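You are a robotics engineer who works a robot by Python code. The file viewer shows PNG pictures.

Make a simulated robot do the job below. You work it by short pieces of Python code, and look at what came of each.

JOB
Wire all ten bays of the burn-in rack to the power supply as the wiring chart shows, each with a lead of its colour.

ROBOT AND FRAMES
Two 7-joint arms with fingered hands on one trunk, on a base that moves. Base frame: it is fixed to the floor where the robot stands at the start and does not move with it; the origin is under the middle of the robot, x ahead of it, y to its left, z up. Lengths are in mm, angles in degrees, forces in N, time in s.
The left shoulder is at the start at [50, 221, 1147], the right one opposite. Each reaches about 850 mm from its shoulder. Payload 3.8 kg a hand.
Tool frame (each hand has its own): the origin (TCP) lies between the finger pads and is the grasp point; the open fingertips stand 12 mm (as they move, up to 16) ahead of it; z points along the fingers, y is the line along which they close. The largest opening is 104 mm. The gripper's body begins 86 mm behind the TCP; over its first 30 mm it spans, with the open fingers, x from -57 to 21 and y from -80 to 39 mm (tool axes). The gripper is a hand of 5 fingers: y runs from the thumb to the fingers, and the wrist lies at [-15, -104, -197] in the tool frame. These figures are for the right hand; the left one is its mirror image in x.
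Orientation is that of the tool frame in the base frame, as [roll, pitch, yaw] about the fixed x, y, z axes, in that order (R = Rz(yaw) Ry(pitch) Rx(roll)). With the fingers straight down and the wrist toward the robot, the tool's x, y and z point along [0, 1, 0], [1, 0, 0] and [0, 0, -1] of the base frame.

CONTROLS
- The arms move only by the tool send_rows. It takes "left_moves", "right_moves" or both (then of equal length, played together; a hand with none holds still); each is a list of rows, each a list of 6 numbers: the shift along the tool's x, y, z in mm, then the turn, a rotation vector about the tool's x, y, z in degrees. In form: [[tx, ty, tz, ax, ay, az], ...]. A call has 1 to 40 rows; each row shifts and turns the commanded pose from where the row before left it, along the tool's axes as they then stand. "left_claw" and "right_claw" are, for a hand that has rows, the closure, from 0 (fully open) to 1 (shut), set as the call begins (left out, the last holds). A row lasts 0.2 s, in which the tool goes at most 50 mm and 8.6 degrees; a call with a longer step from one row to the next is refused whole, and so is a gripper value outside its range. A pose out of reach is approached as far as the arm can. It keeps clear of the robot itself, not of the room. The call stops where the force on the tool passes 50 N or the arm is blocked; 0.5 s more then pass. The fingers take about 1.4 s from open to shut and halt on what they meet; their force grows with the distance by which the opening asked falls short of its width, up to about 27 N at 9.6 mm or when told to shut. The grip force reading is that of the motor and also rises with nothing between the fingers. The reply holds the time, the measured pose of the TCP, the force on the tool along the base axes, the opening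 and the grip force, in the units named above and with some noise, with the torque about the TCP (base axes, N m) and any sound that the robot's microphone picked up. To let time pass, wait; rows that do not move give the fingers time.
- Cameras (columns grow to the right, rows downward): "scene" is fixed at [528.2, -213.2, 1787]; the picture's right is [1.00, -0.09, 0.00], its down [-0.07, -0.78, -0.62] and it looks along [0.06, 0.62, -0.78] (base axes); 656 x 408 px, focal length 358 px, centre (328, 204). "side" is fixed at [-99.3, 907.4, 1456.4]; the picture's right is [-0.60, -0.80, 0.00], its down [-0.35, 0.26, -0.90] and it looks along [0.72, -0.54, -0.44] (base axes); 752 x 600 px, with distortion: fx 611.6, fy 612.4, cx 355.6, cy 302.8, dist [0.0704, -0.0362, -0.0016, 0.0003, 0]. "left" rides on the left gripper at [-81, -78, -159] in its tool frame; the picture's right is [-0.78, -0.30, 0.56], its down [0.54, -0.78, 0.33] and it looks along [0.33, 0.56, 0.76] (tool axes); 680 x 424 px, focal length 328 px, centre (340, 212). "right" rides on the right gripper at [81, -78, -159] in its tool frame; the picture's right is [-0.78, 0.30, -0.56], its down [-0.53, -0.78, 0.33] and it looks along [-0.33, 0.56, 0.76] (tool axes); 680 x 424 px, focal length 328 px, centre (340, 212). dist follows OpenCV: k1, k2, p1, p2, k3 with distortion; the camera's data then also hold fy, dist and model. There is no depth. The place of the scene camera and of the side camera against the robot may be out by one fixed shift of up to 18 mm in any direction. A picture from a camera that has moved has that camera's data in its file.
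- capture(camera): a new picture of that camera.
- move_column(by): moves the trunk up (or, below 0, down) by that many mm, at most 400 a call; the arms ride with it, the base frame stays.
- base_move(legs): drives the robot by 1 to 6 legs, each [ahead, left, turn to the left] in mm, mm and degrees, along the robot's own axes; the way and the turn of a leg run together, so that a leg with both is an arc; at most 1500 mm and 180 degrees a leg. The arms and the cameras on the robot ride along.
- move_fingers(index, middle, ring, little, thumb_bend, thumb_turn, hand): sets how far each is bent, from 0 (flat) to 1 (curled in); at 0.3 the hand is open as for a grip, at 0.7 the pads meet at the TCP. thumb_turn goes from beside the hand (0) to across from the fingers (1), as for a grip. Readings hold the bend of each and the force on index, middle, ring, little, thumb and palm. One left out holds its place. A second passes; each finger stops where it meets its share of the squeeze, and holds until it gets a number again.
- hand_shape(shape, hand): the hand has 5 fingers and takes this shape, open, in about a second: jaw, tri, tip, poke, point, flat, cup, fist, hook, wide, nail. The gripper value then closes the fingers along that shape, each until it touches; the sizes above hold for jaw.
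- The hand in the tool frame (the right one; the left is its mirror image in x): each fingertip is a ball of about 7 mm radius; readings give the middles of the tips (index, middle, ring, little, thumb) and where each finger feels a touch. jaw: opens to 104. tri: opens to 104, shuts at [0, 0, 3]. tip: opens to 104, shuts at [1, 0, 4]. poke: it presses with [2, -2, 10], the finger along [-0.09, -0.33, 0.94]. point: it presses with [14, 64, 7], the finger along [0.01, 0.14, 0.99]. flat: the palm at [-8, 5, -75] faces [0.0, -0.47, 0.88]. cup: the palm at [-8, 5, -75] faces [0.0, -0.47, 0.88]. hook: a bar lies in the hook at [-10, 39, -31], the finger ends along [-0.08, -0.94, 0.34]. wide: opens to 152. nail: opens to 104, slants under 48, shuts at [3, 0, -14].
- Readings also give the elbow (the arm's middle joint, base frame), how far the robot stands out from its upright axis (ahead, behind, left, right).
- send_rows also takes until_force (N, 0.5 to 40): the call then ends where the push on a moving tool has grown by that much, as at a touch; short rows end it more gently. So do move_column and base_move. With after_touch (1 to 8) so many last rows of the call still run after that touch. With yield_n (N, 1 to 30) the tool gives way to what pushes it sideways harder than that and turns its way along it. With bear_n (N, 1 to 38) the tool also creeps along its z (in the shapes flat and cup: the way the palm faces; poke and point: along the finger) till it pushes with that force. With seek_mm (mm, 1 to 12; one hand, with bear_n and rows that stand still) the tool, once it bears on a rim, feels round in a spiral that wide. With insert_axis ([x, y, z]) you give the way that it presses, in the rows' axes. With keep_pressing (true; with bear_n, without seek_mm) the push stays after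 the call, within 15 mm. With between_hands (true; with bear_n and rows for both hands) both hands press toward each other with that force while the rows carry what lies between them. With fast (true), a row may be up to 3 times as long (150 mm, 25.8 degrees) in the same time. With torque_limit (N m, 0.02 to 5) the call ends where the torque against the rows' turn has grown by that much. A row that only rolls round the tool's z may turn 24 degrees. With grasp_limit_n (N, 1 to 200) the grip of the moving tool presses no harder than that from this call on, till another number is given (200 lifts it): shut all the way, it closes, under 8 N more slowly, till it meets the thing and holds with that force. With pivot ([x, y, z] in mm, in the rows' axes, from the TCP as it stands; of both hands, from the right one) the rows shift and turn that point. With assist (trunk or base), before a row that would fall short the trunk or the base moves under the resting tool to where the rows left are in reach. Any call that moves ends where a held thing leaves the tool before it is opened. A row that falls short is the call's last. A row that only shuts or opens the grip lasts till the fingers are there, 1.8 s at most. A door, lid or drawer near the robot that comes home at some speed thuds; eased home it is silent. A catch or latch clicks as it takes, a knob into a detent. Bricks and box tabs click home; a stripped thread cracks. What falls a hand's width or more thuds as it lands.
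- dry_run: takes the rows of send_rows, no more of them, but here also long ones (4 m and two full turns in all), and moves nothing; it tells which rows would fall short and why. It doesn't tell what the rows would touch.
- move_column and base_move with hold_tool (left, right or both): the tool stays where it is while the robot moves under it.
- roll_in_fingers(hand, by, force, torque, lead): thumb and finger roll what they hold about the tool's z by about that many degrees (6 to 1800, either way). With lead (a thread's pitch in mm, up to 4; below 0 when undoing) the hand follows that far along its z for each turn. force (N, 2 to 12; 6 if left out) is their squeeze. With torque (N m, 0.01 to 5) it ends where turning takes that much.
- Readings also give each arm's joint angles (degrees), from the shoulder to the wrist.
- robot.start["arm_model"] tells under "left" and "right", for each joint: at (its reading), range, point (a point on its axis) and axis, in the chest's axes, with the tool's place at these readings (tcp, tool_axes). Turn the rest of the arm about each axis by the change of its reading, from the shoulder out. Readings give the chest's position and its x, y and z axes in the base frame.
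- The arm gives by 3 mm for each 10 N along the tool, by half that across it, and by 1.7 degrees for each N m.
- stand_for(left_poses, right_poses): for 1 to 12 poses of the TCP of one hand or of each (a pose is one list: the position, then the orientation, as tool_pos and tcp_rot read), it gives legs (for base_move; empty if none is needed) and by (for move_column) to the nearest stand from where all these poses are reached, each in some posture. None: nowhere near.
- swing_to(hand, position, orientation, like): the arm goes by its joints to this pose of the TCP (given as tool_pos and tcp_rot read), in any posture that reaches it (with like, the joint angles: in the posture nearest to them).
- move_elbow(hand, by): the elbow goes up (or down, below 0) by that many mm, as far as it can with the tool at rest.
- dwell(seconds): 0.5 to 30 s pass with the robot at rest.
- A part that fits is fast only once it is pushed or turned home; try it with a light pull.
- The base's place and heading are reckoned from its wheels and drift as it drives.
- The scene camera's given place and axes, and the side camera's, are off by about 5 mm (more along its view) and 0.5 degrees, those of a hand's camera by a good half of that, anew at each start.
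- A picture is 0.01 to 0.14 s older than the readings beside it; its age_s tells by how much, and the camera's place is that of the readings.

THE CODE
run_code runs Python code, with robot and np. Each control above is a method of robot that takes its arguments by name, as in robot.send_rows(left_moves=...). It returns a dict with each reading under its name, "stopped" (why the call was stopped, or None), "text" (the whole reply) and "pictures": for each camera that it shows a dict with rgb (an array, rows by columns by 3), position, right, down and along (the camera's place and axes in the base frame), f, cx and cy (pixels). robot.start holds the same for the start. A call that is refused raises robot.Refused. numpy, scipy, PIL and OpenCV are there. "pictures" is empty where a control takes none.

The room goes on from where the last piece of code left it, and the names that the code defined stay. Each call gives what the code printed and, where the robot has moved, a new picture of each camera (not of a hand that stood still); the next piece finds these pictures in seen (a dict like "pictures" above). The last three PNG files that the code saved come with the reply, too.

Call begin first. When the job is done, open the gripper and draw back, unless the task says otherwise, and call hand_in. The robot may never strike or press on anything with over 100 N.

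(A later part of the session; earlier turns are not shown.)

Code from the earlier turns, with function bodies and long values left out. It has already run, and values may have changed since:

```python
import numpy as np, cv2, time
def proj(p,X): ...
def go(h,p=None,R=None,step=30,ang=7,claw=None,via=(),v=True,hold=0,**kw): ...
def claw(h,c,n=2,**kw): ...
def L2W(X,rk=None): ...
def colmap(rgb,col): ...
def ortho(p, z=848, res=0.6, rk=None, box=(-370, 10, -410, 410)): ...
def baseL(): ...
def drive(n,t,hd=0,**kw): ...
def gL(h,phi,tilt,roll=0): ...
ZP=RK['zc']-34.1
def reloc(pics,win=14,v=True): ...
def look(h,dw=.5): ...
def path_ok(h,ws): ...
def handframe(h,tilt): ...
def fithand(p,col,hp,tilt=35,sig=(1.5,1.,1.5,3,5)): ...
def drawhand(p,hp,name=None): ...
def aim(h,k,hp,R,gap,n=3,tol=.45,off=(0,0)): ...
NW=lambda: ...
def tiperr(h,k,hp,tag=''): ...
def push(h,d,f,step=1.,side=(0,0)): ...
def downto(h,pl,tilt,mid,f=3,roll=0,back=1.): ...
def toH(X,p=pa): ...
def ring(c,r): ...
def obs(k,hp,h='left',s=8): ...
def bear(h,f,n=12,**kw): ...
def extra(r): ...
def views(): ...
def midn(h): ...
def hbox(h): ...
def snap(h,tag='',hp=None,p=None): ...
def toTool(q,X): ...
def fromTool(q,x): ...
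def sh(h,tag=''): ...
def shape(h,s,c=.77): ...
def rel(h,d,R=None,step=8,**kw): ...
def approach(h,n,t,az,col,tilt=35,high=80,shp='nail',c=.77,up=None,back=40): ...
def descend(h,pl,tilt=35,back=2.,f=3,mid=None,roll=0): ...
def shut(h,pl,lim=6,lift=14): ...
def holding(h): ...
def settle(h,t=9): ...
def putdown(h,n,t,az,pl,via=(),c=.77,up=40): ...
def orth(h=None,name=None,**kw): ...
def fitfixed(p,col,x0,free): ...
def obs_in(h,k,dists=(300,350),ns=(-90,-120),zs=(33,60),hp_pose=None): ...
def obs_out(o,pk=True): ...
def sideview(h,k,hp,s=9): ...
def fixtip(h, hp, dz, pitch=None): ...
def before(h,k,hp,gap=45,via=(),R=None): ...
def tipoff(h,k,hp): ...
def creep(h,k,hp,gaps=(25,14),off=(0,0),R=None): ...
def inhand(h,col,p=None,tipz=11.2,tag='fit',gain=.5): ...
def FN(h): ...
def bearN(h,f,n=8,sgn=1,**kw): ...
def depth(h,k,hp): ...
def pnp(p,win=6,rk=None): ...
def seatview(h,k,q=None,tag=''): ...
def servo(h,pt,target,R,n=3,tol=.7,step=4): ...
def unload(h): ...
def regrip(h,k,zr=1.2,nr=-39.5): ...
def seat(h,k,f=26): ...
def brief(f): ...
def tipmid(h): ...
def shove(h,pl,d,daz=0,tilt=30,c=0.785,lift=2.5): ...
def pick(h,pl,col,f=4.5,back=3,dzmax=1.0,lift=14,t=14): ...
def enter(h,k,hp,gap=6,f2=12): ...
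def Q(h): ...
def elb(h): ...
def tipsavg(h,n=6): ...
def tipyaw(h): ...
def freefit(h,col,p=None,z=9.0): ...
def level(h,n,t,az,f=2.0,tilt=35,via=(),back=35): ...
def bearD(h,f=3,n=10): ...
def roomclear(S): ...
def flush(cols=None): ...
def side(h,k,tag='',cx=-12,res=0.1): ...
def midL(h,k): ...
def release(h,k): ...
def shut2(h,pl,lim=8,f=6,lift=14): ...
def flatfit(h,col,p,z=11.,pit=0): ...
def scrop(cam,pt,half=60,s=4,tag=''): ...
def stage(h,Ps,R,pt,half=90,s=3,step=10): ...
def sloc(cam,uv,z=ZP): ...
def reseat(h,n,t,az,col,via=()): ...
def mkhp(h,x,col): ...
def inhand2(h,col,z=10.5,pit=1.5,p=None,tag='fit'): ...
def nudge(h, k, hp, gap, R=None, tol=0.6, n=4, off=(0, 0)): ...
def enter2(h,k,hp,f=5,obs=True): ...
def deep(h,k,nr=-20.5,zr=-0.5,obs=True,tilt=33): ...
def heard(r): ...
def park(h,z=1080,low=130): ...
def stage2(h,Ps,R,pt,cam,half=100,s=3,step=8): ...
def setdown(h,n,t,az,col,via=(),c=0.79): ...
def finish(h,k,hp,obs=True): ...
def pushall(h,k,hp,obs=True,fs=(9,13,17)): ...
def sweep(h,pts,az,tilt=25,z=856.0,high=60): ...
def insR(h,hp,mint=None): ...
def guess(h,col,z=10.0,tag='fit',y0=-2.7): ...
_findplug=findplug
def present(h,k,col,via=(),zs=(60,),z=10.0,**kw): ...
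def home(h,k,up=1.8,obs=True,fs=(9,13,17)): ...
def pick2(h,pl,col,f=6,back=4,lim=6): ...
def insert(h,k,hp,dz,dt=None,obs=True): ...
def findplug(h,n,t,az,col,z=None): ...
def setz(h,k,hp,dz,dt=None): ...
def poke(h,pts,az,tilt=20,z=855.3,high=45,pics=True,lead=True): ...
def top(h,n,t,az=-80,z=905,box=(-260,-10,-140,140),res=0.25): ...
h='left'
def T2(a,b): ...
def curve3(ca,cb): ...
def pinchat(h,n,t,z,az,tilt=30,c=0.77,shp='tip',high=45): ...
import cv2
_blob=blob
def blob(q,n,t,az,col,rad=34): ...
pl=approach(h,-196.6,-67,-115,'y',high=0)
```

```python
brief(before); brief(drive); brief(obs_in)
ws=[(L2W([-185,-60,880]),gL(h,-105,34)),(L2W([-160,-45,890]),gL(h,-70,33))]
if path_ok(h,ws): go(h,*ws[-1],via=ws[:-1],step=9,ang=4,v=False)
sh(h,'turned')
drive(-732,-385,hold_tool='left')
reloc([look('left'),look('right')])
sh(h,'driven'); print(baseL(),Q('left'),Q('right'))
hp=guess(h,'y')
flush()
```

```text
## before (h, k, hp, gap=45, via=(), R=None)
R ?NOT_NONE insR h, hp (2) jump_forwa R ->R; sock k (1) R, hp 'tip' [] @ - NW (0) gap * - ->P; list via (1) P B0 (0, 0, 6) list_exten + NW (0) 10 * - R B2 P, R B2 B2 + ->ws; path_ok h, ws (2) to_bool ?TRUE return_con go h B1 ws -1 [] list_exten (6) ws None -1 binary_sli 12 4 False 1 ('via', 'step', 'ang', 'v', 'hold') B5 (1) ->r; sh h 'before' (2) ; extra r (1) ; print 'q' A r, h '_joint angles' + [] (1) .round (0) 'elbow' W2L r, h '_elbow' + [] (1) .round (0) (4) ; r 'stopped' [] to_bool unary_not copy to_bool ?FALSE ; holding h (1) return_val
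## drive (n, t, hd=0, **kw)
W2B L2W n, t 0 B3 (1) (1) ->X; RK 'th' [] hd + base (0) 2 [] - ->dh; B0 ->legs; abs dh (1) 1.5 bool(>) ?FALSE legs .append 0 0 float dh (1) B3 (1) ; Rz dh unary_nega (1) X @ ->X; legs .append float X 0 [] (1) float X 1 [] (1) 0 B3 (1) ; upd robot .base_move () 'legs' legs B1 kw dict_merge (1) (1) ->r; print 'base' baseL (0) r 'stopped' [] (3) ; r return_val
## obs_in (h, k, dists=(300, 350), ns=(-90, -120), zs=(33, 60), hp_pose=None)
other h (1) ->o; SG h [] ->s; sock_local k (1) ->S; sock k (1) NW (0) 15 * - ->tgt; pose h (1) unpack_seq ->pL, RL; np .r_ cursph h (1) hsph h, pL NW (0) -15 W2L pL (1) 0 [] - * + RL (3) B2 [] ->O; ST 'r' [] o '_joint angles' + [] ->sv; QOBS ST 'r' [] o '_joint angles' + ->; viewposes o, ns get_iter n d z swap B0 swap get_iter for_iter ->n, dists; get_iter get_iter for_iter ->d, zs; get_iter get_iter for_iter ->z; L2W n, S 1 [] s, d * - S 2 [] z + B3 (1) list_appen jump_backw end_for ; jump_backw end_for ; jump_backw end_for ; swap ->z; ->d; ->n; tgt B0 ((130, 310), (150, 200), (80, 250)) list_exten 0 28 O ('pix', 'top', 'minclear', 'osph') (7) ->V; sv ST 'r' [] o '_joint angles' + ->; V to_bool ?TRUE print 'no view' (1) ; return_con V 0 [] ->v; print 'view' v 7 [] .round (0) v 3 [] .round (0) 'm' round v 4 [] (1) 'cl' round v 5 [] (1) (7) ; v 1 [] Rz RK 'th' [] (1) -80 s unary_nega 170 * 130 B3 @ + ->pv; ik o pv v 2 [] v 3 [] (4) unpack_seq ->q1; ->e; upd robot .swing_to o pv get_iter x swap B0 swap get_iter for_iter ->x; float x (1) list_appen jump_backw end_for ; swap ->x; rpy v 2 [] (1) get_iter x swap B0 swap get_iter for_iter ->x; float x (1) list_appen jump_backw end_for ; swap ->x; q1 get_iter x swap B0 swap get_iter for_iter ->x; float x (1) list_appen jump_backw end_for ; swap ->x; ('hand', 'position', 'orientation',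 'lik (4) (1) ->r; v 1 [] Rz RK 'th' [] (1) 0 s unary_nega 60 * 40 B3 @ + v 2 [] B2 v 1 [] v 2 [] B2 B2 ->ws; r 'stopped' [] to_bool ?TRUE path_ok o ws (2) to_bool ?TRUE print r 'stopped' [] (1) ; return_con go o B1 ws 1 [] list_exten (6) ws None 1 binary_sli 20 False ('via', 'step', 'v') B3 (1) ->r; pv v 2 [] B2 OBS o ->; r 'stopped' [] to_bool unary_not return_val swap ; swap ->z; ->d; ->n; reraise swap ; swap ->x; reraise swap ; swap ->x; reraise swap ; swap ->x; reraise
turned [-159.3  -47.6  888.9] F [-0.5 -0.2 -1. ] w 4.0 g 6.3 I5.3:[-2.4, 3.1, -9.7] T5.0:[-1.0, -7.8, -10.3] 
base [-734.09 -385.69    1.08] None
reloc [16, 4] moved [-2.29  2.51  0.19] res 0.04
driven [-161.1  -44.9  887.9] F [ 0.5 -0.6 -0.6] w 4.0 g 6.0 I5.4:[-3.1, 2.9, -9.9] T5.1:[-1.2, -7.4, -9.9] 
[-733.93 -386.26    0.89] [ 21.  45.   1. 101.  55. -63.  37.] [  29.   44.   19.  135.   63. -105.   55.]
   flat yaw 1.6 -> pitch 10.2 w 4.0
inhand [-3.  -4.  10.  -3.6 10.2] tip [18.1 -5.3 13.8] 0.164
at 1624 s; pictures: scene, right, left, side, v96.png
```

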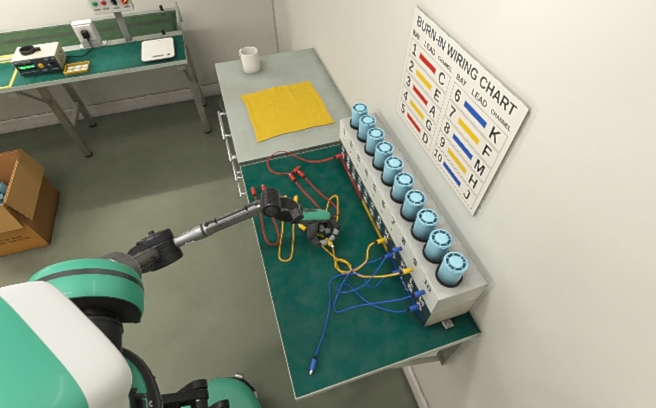

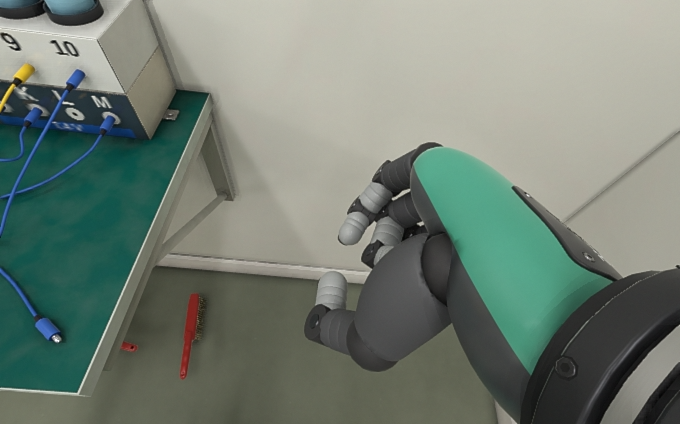

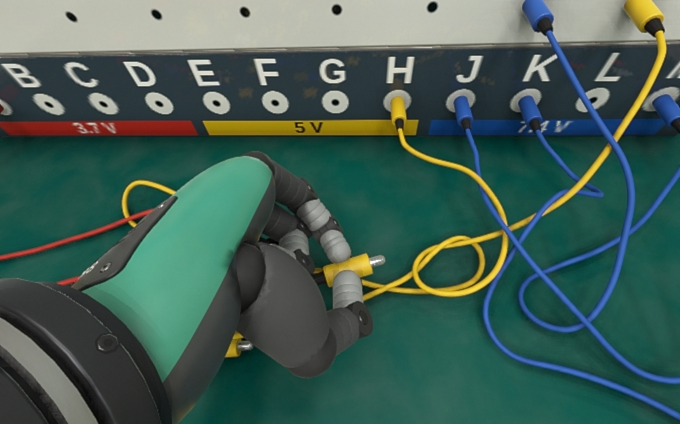

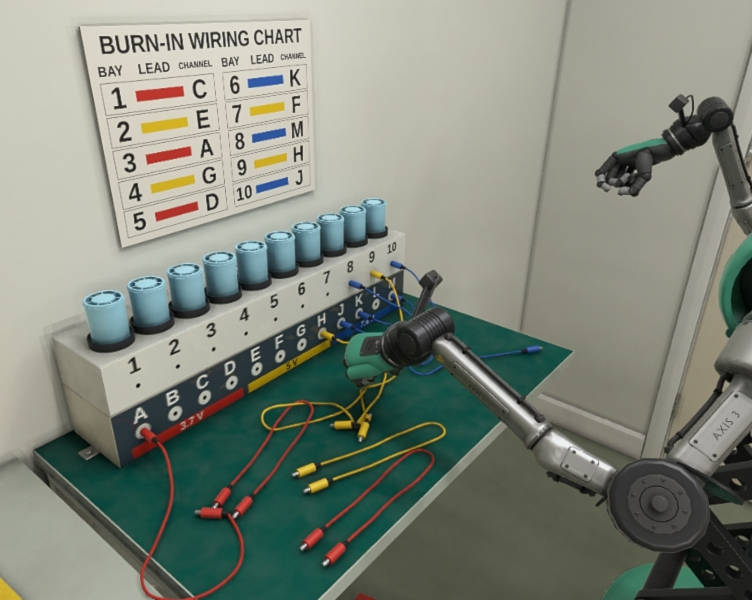

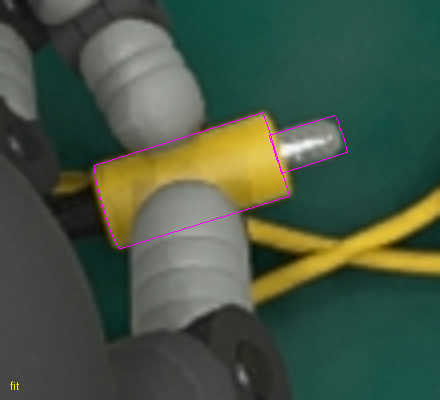

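```python
hp=present(h,'G','y',via=[(L2W([-120,-32,890]),gL(h,-35,33))])
flush()
```

```text
flat yaw 1.6 -> pitch 10.3 w 4.0
inhand [-3.  -4.  10.  -3.6 10.3] tip [18.2 -5.3 13.8] 0.164
before [-64.  -24.3 875.7] F [-0.6 -0.1  0.4] w 3.2 g 3.7 I3.1:[-1.6, 2.5, -9.3] T3.0:[-2.8, -8.1, -8.8] 
q [ 52.  17. -19.  72. -16. -94. 104.] elbow [-473.  -88.  961.]
   flat yaw -0.6 -> pitch 6.3 w 3.2
inhand [-3.2 -4.4 10.  -4.1  6.3] tip [18.1 -5.9 12.4] 0.151
  gap 32 tip [-33.4   0.2  -0.5] lm 13
  gap 22 tip [-21.7   0.8   0.4] lm 9
 at [-8.9 -1.  -1. ] [ 59.  13. -19.  58. -18. -88. 107.] clear 12.0
view [ -90. -377.  947.] [ 82.   3. -77.  45. -47.  65. -18.] m 26 cl 46
own lm 5 obs lm 5 tip [-8.6 -0.7 -0.1] axis [ 1.    0.01 -0.02]
at 1645 s; pictures: scene, right, left, side, v97.png
```

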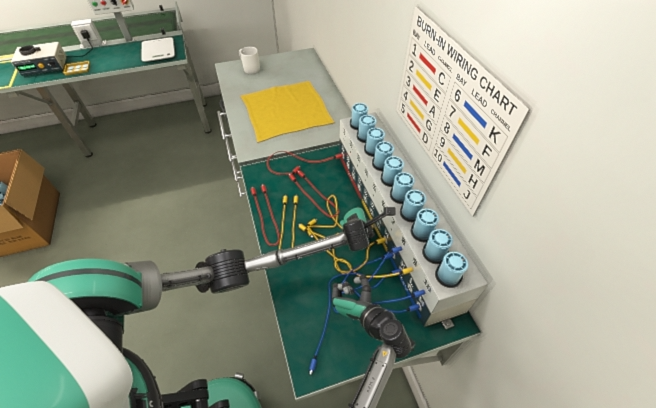

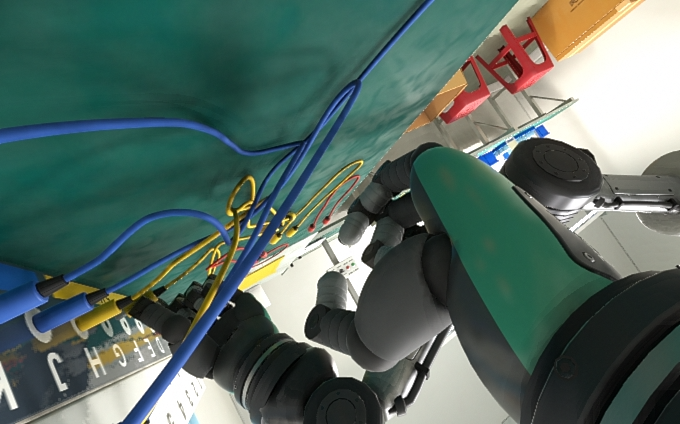

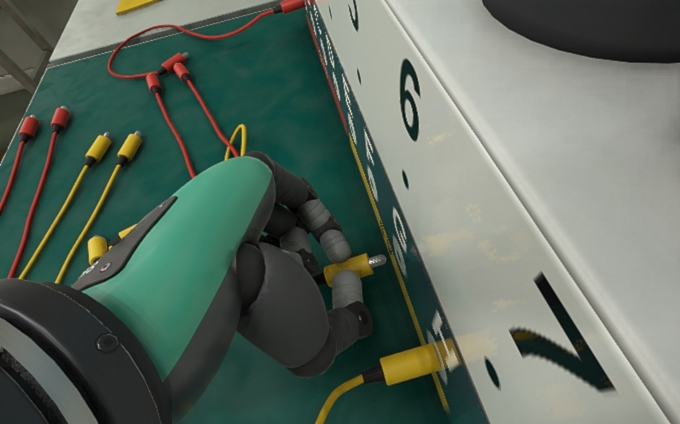

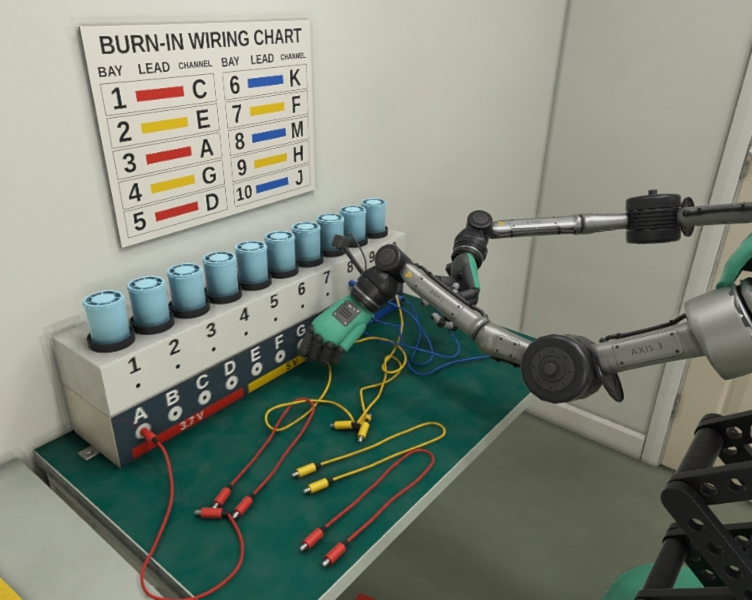

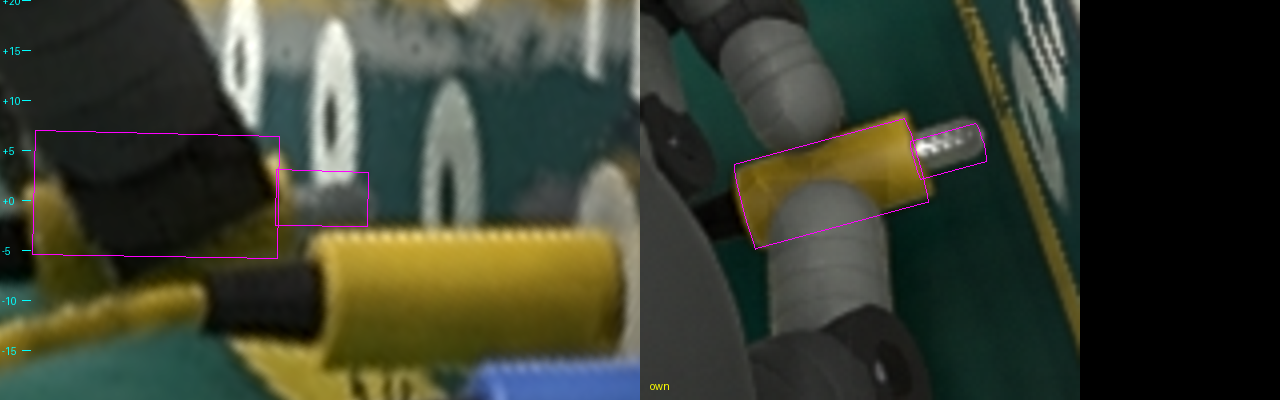

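```python
got=insert(h,'G',hp,-1.1); print(got)
flush()
```

```text
at [-2.2 -0.8 -1.1]
mouth [-18.8 -23.4 877.4] F [-1.3 -0.6 -0.6] w 4.1 g 3.5 I3.2:[-0.3, 4.2, -8.0] T4.0:[-2.4, -8.3, -6.7] 
 depth [ 0.8 -0.9  0.4]
b5 [-16.2 -22.4 877.2] F [-3.4  0.  -0.3] w 3.9 g 12.3 I10.1:[-0.3, 4.5, -7.9] T10.9:[-1.4, -9.8, -6.3] 
 depth [3.3 0.  0.2]
b9 [-15.3 -22.4 877.2] F [-7.4 -2.5  0.3] w 2.0 g 24.2 I20.0:[-0.1, 3.2, -6.3] T21.7:[0.1, -9.1, -6.5] 
 depth [4.3 0.1 0.2]
-- regrip
deep kin [-20.3  -0.4  -0.4] cam [-19.8   0.4   1. ] lm 9
False
at 1656 s; pictures: scene, left, side, v98.png
```

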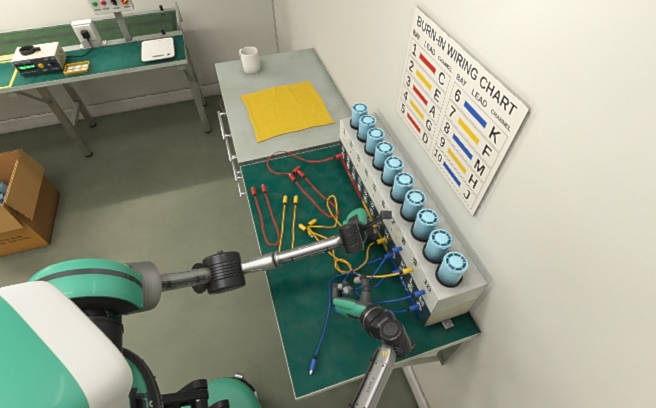

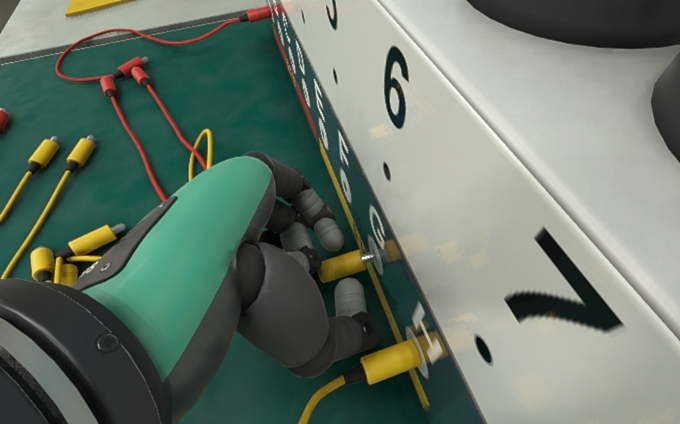

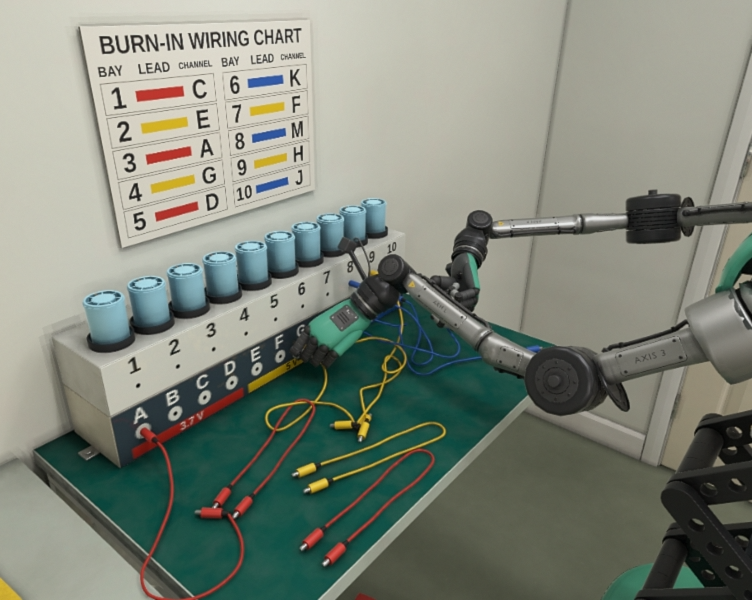

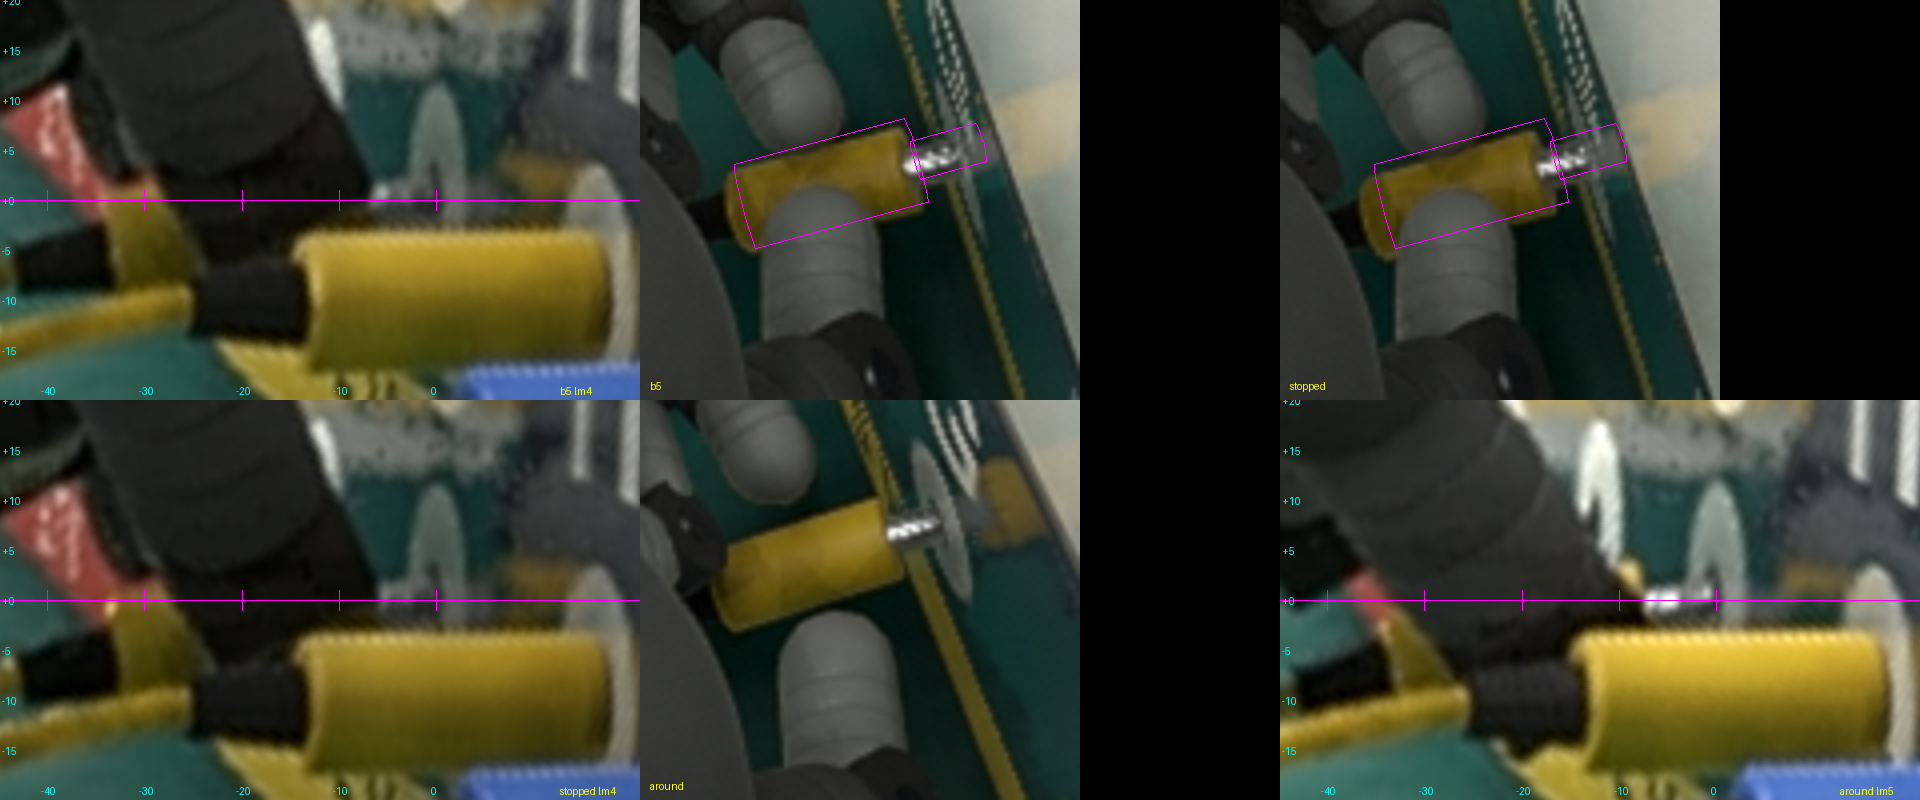

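```python
rel(h,[0,0,-3.8],step=1.3,hold=1); print(midL(h,'G')); snap(h,'low'); side(h,'G','low')
claw(h,1,8,grasp_limit_n=6); sh(h,'shut'); snap(h,'shut'); side(h,'G','shut')
flush()
```

```text
[-21.8  -0.2  -4.5]
shut [-16.2 -25.6 869.2] F [-0.8  1.   0.7] w 6.7 g 6.2 I5.5:[-3.6, 5.5, -13.4] T4.6:[-2.0, -7.1, -13.8]
at 1660 s; pictures: scene, left, side, v99.png
```

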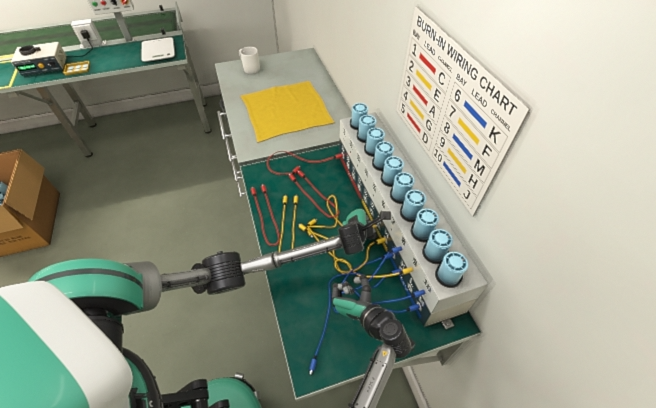

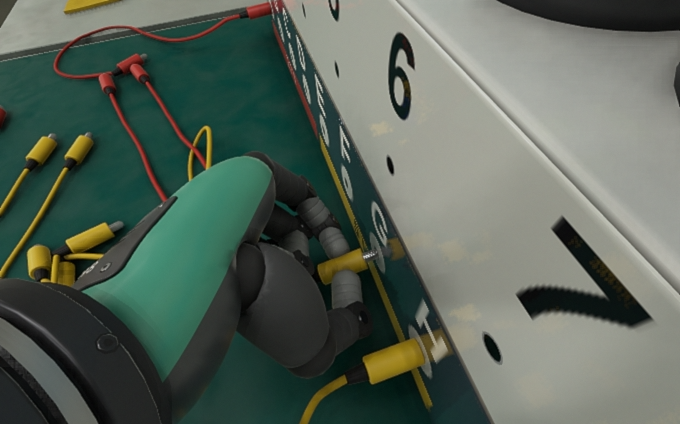

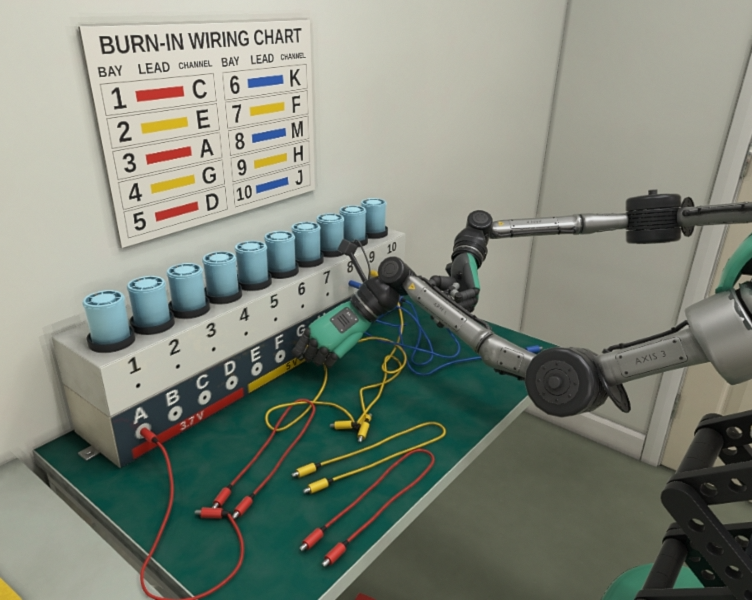

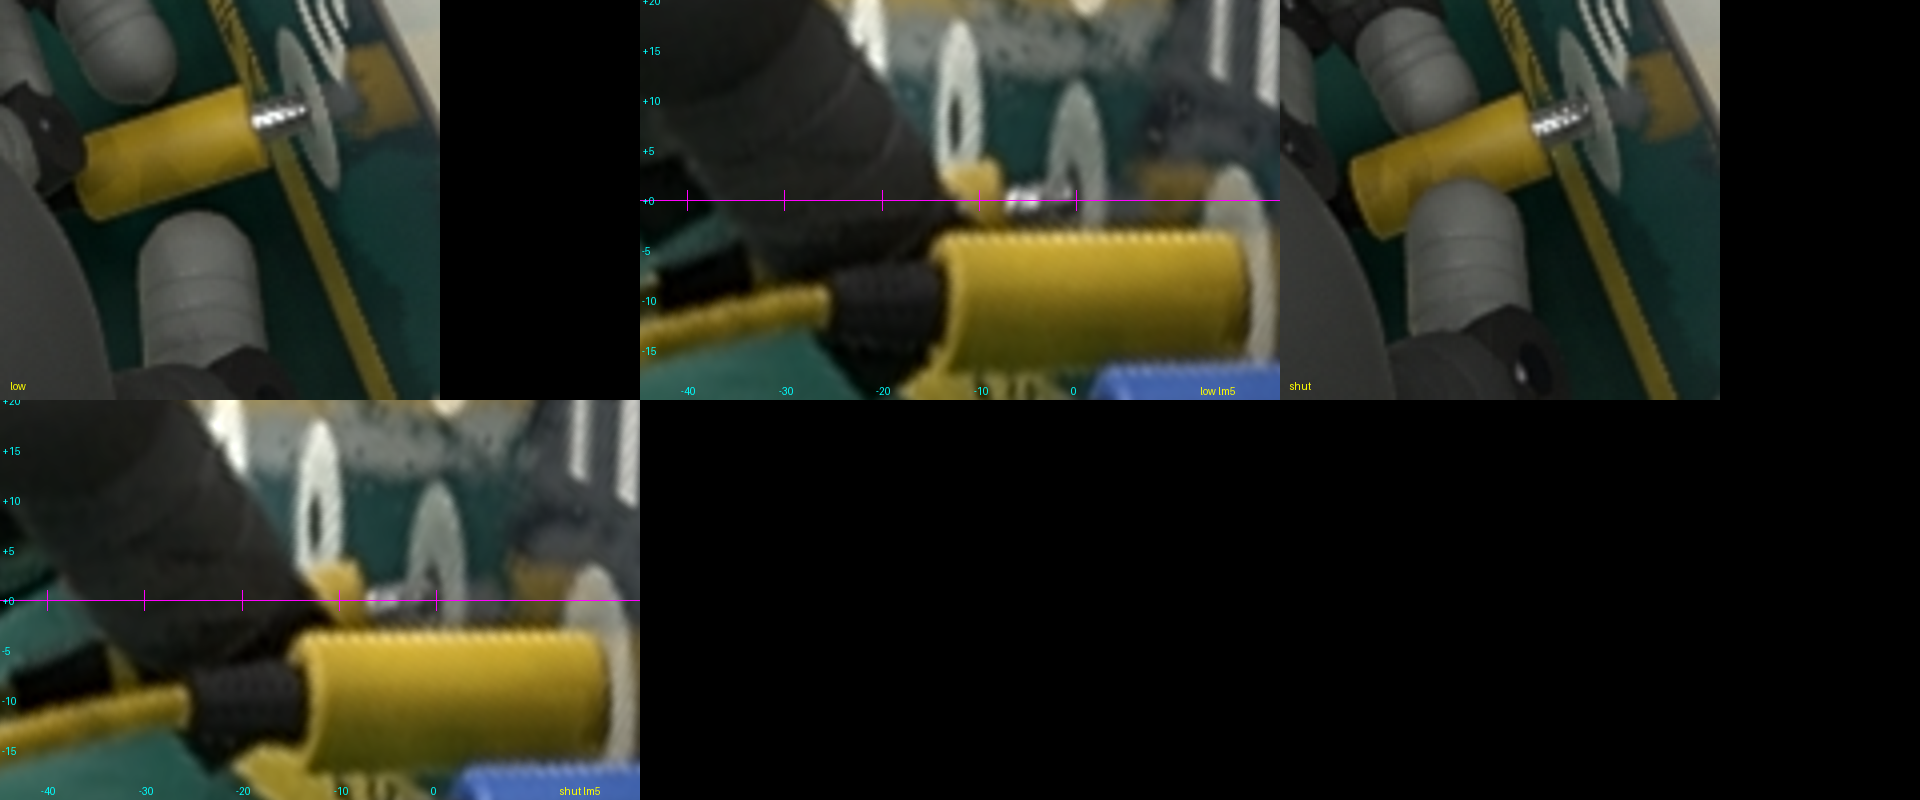

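```python
rel(h,[0.8,0,2.3],step=1,hold=1); sh(h,'1'); print(midL(h,'G'))
rel(h,[0.8,0,2.0],step=1,hold=1); sh(h,'2'); print(midL(h,'G')); snap(h,'lev'); side(h,'G','lev')
flush()
```

```text
1 [-13.7 -24.3 871.7] F [-2.7  1.5 -1.2] w 6.7 g 5.9 I6.0:[-3.0, 5.0, -13.0] T4.6:[-1.5, -7.8, -13.9] 
[-19.5   1.3  -1.7]
2 [-13.9 -25.  874.6] F [-2.1  1.  -0.9] w 6.6 g 5.7 I5.9:[-3.3, 5.7, -12.6] T4.3:[-2.1, -6.9, -13.9] 
[-19.7   0.6   1.2]
at 1662 s; pictures: scene, left, side, v100.png
```

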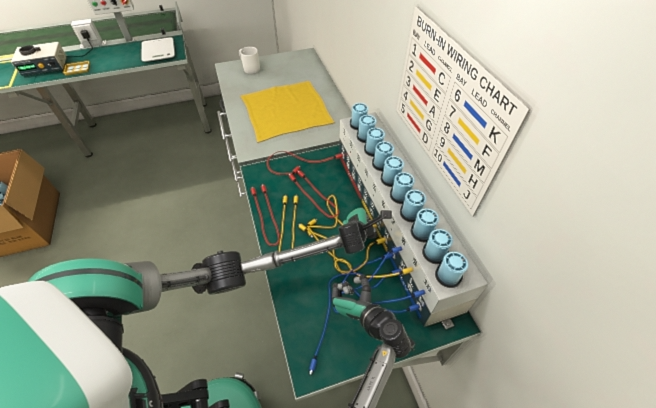

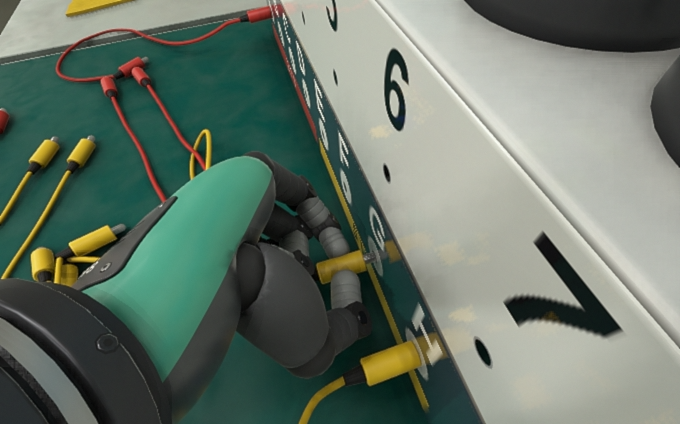

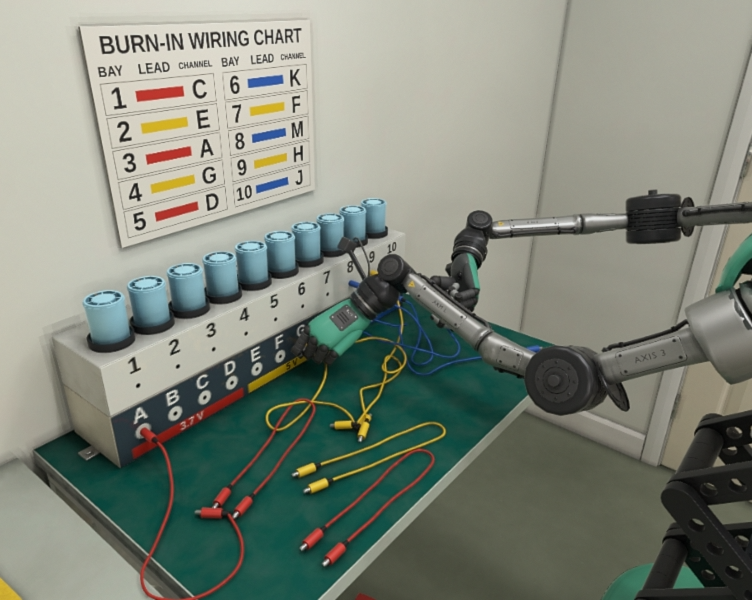

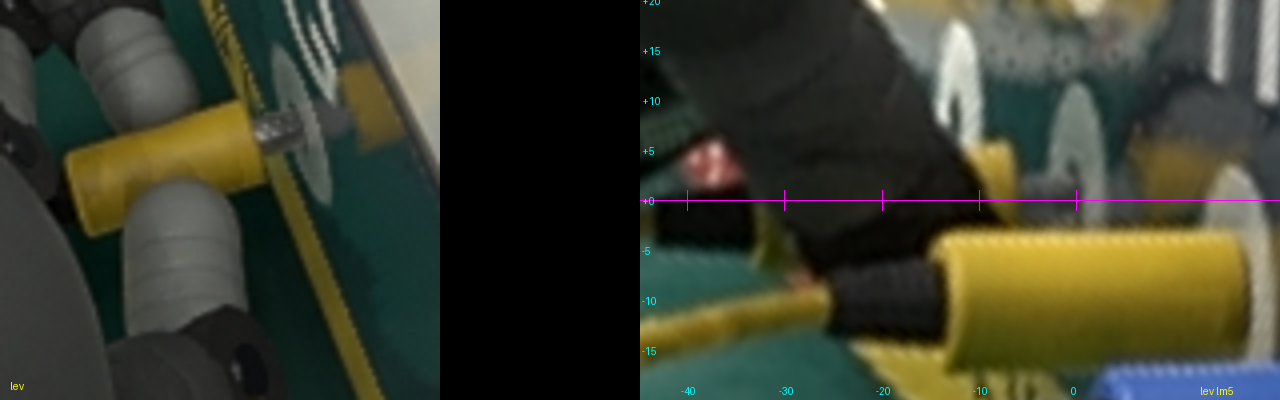

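```python
got=home(h,'G',up=0.3); print(got)
flush()
```

```text
shut [-13.9 -25.  874.8] F [-2.8  1.5 -0.7] w 6.3 g 10.1 I8.6:[-3.2, 4.2, -13.1] T7.0:[-1.5, -7.1, -14.5] 
 mid [-19.5   0.9   1.7]
b9 [ -9.9 -24.5 874. ] F [-7.4  0.7 -1.5] w 5.3 g 24.1 I22.1:[-3.7, 5.0, -12.3] T20.6:[-2.7, -7.1, -12.3] 
 mid [-15.6   1.1   0.6]
b13 [-10.  -25.2 874.3] F [-11.8   1.   -0.6] w 5.2 g 23.8 I22.5:[-3.7, 5.3, -12.1] T21.8:[-3.4, -6.6, -13.7] 
 mid [-15.7   0.4   0.9]
   >> ['heard: snap']
b17 [ -5.5 -24.1 875.5] F [-13.8  -0.4  -0.8] w 5.2 g 23.5 I23.0:[-4.7, 5.4, -11.9] T22.6:[-3.1, -7.1, -13.5] 
 mid [-11.2   1.5   2.1]
True
at 1675 s; pictures: scene, left, side, v101.png
```

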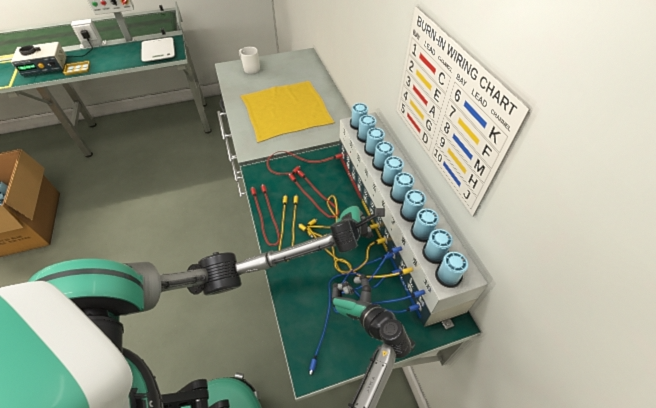

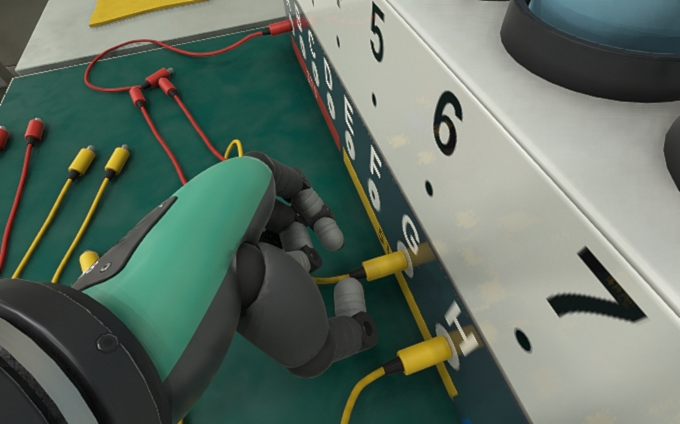

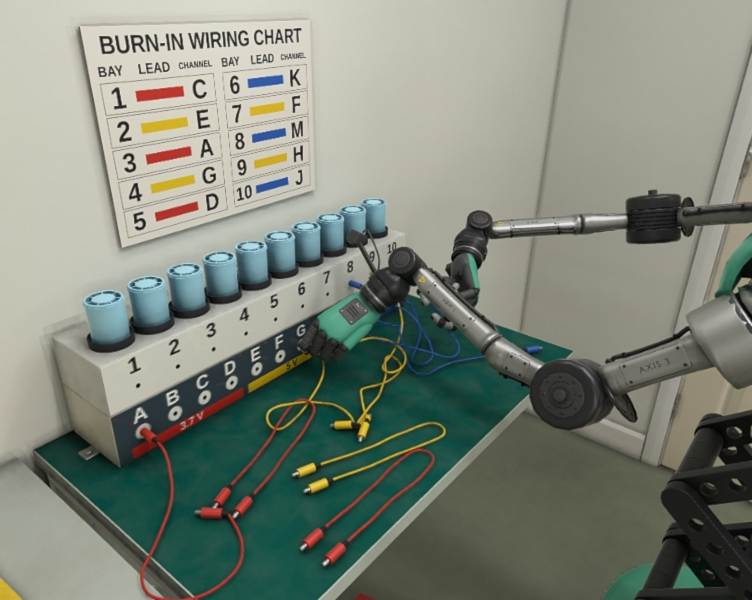

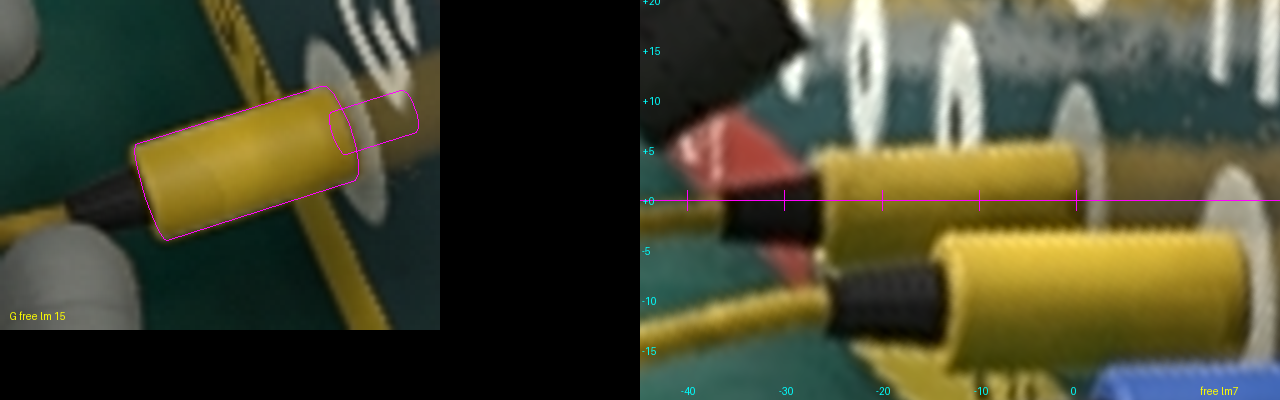

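```python
rel(h,[-50,0,40],step=12)
obs_out('right')
top('left',-210,150,-70,915,box=(-300,-10,-160,200),res=0.3)
top('left',-230,125,-60,900,box=(-260,-140,-10,130),res=0.15)
flush()
```

```text
park right None [-2.8, 75.3, 37.0, 135.5, 81.1, -74.9, 64.8]
 q [  30.   43.   18.  135.   63. -105.   55.] [-571. -813.  966.]
at 1690 s; pictures: scene, right, left, side, t102.png, t103.png
```

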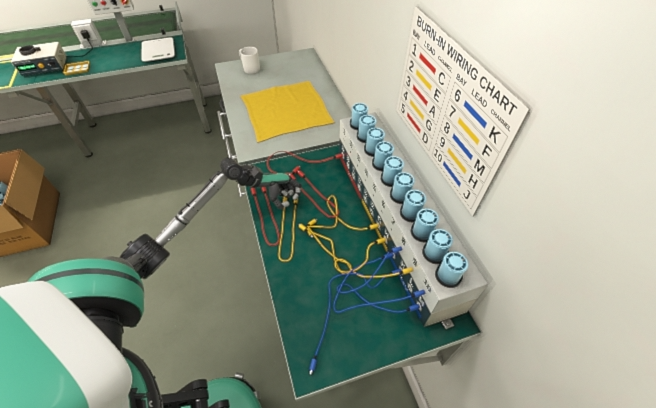

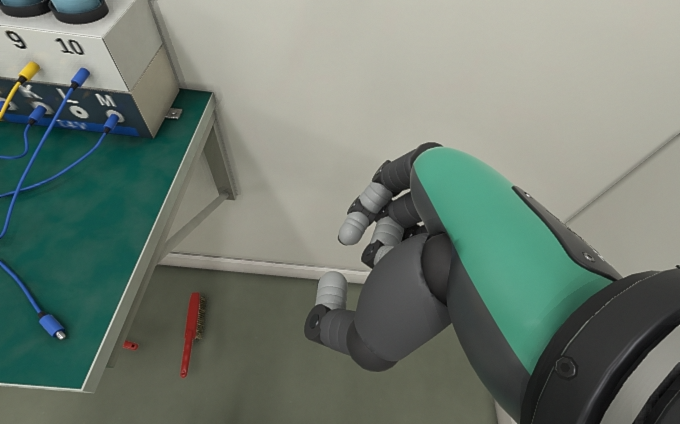

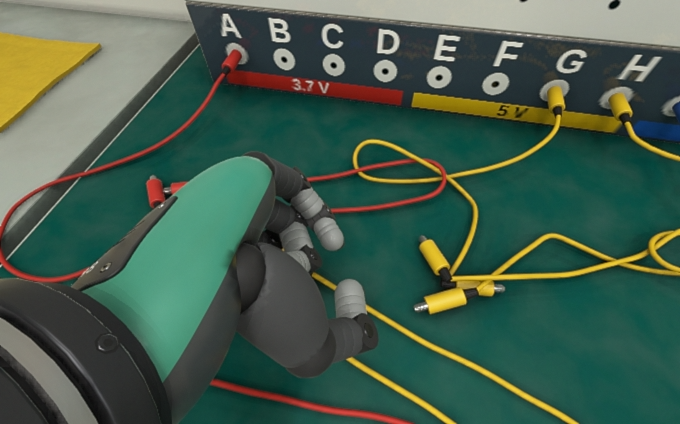

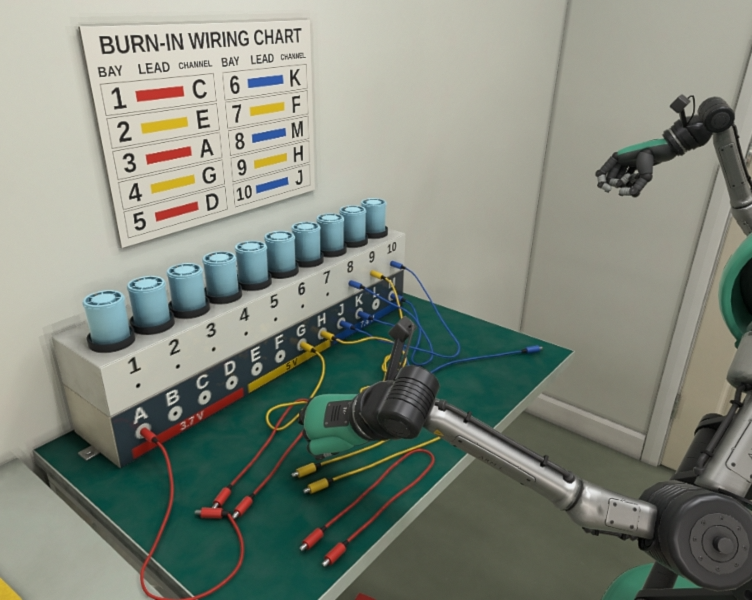

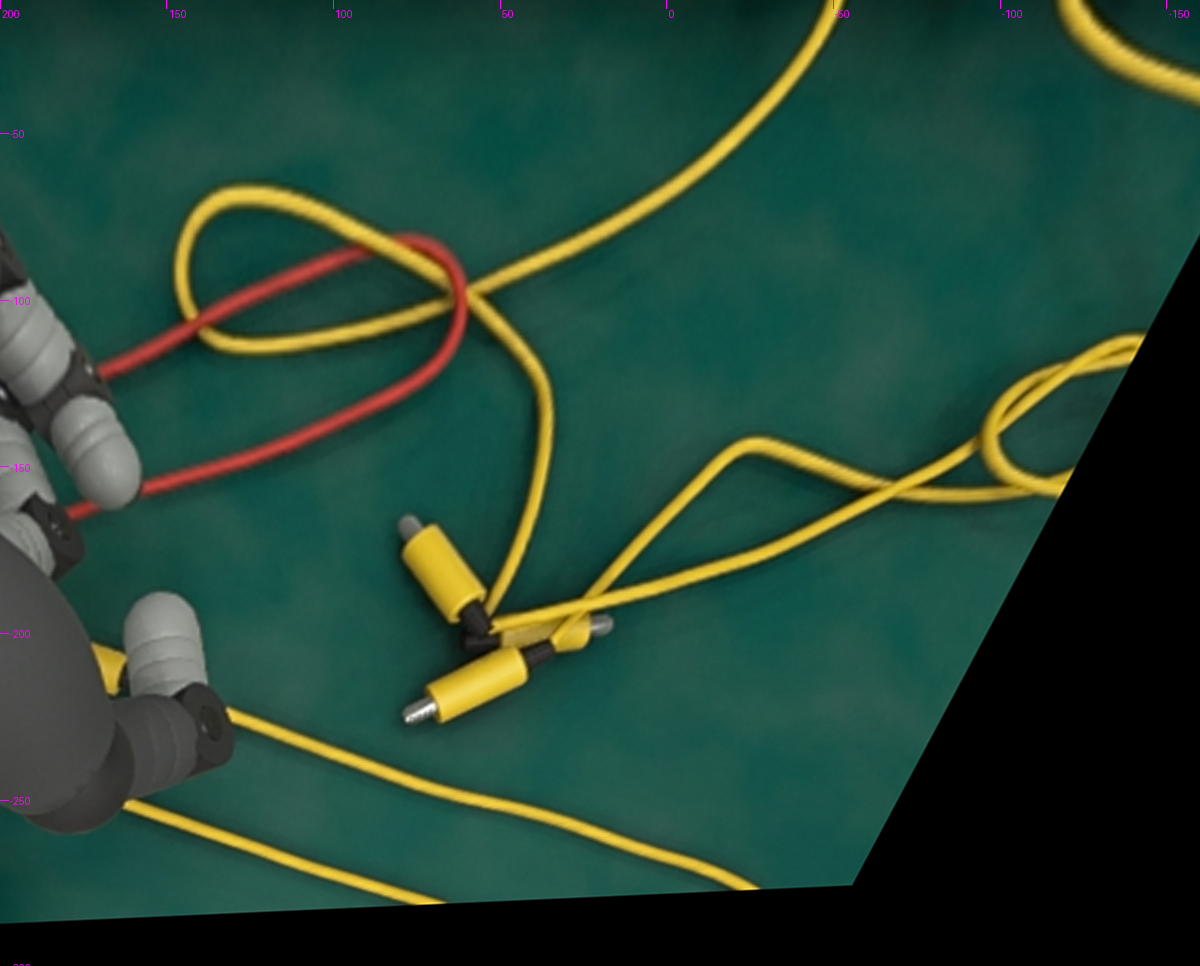

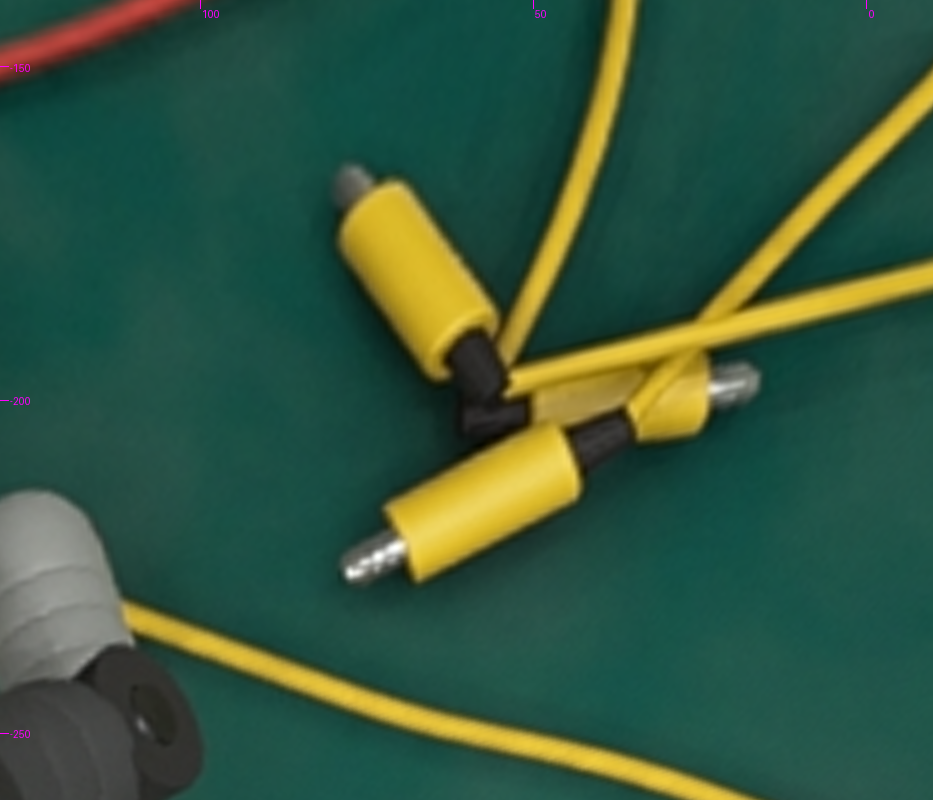

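```python
go(h,L2W([-260,-60,1000]),gL(h,-80,35),via=[(L2W([-240,110,990]),gL(h,-65,35))],step=25,v=False)
drive(-732,-550)
reloc([look('left'),look('right')])
print(baseL(),Q('left'))
top('left',-250,-120,-80,960,box=(-370,-10,-410,20),res=0.4)
flush()
```

```text
base [-730.68 -554.85    1.19] None
reloc [21, 0] moved [-3.17  2.12  0.33] res 0.02
[-731.51 -553.18    0.86] [ 14.  44.  24. 119.  69. -85.  33.]
at 1699 s; pictures: scene, right, left, side, t104.png
```

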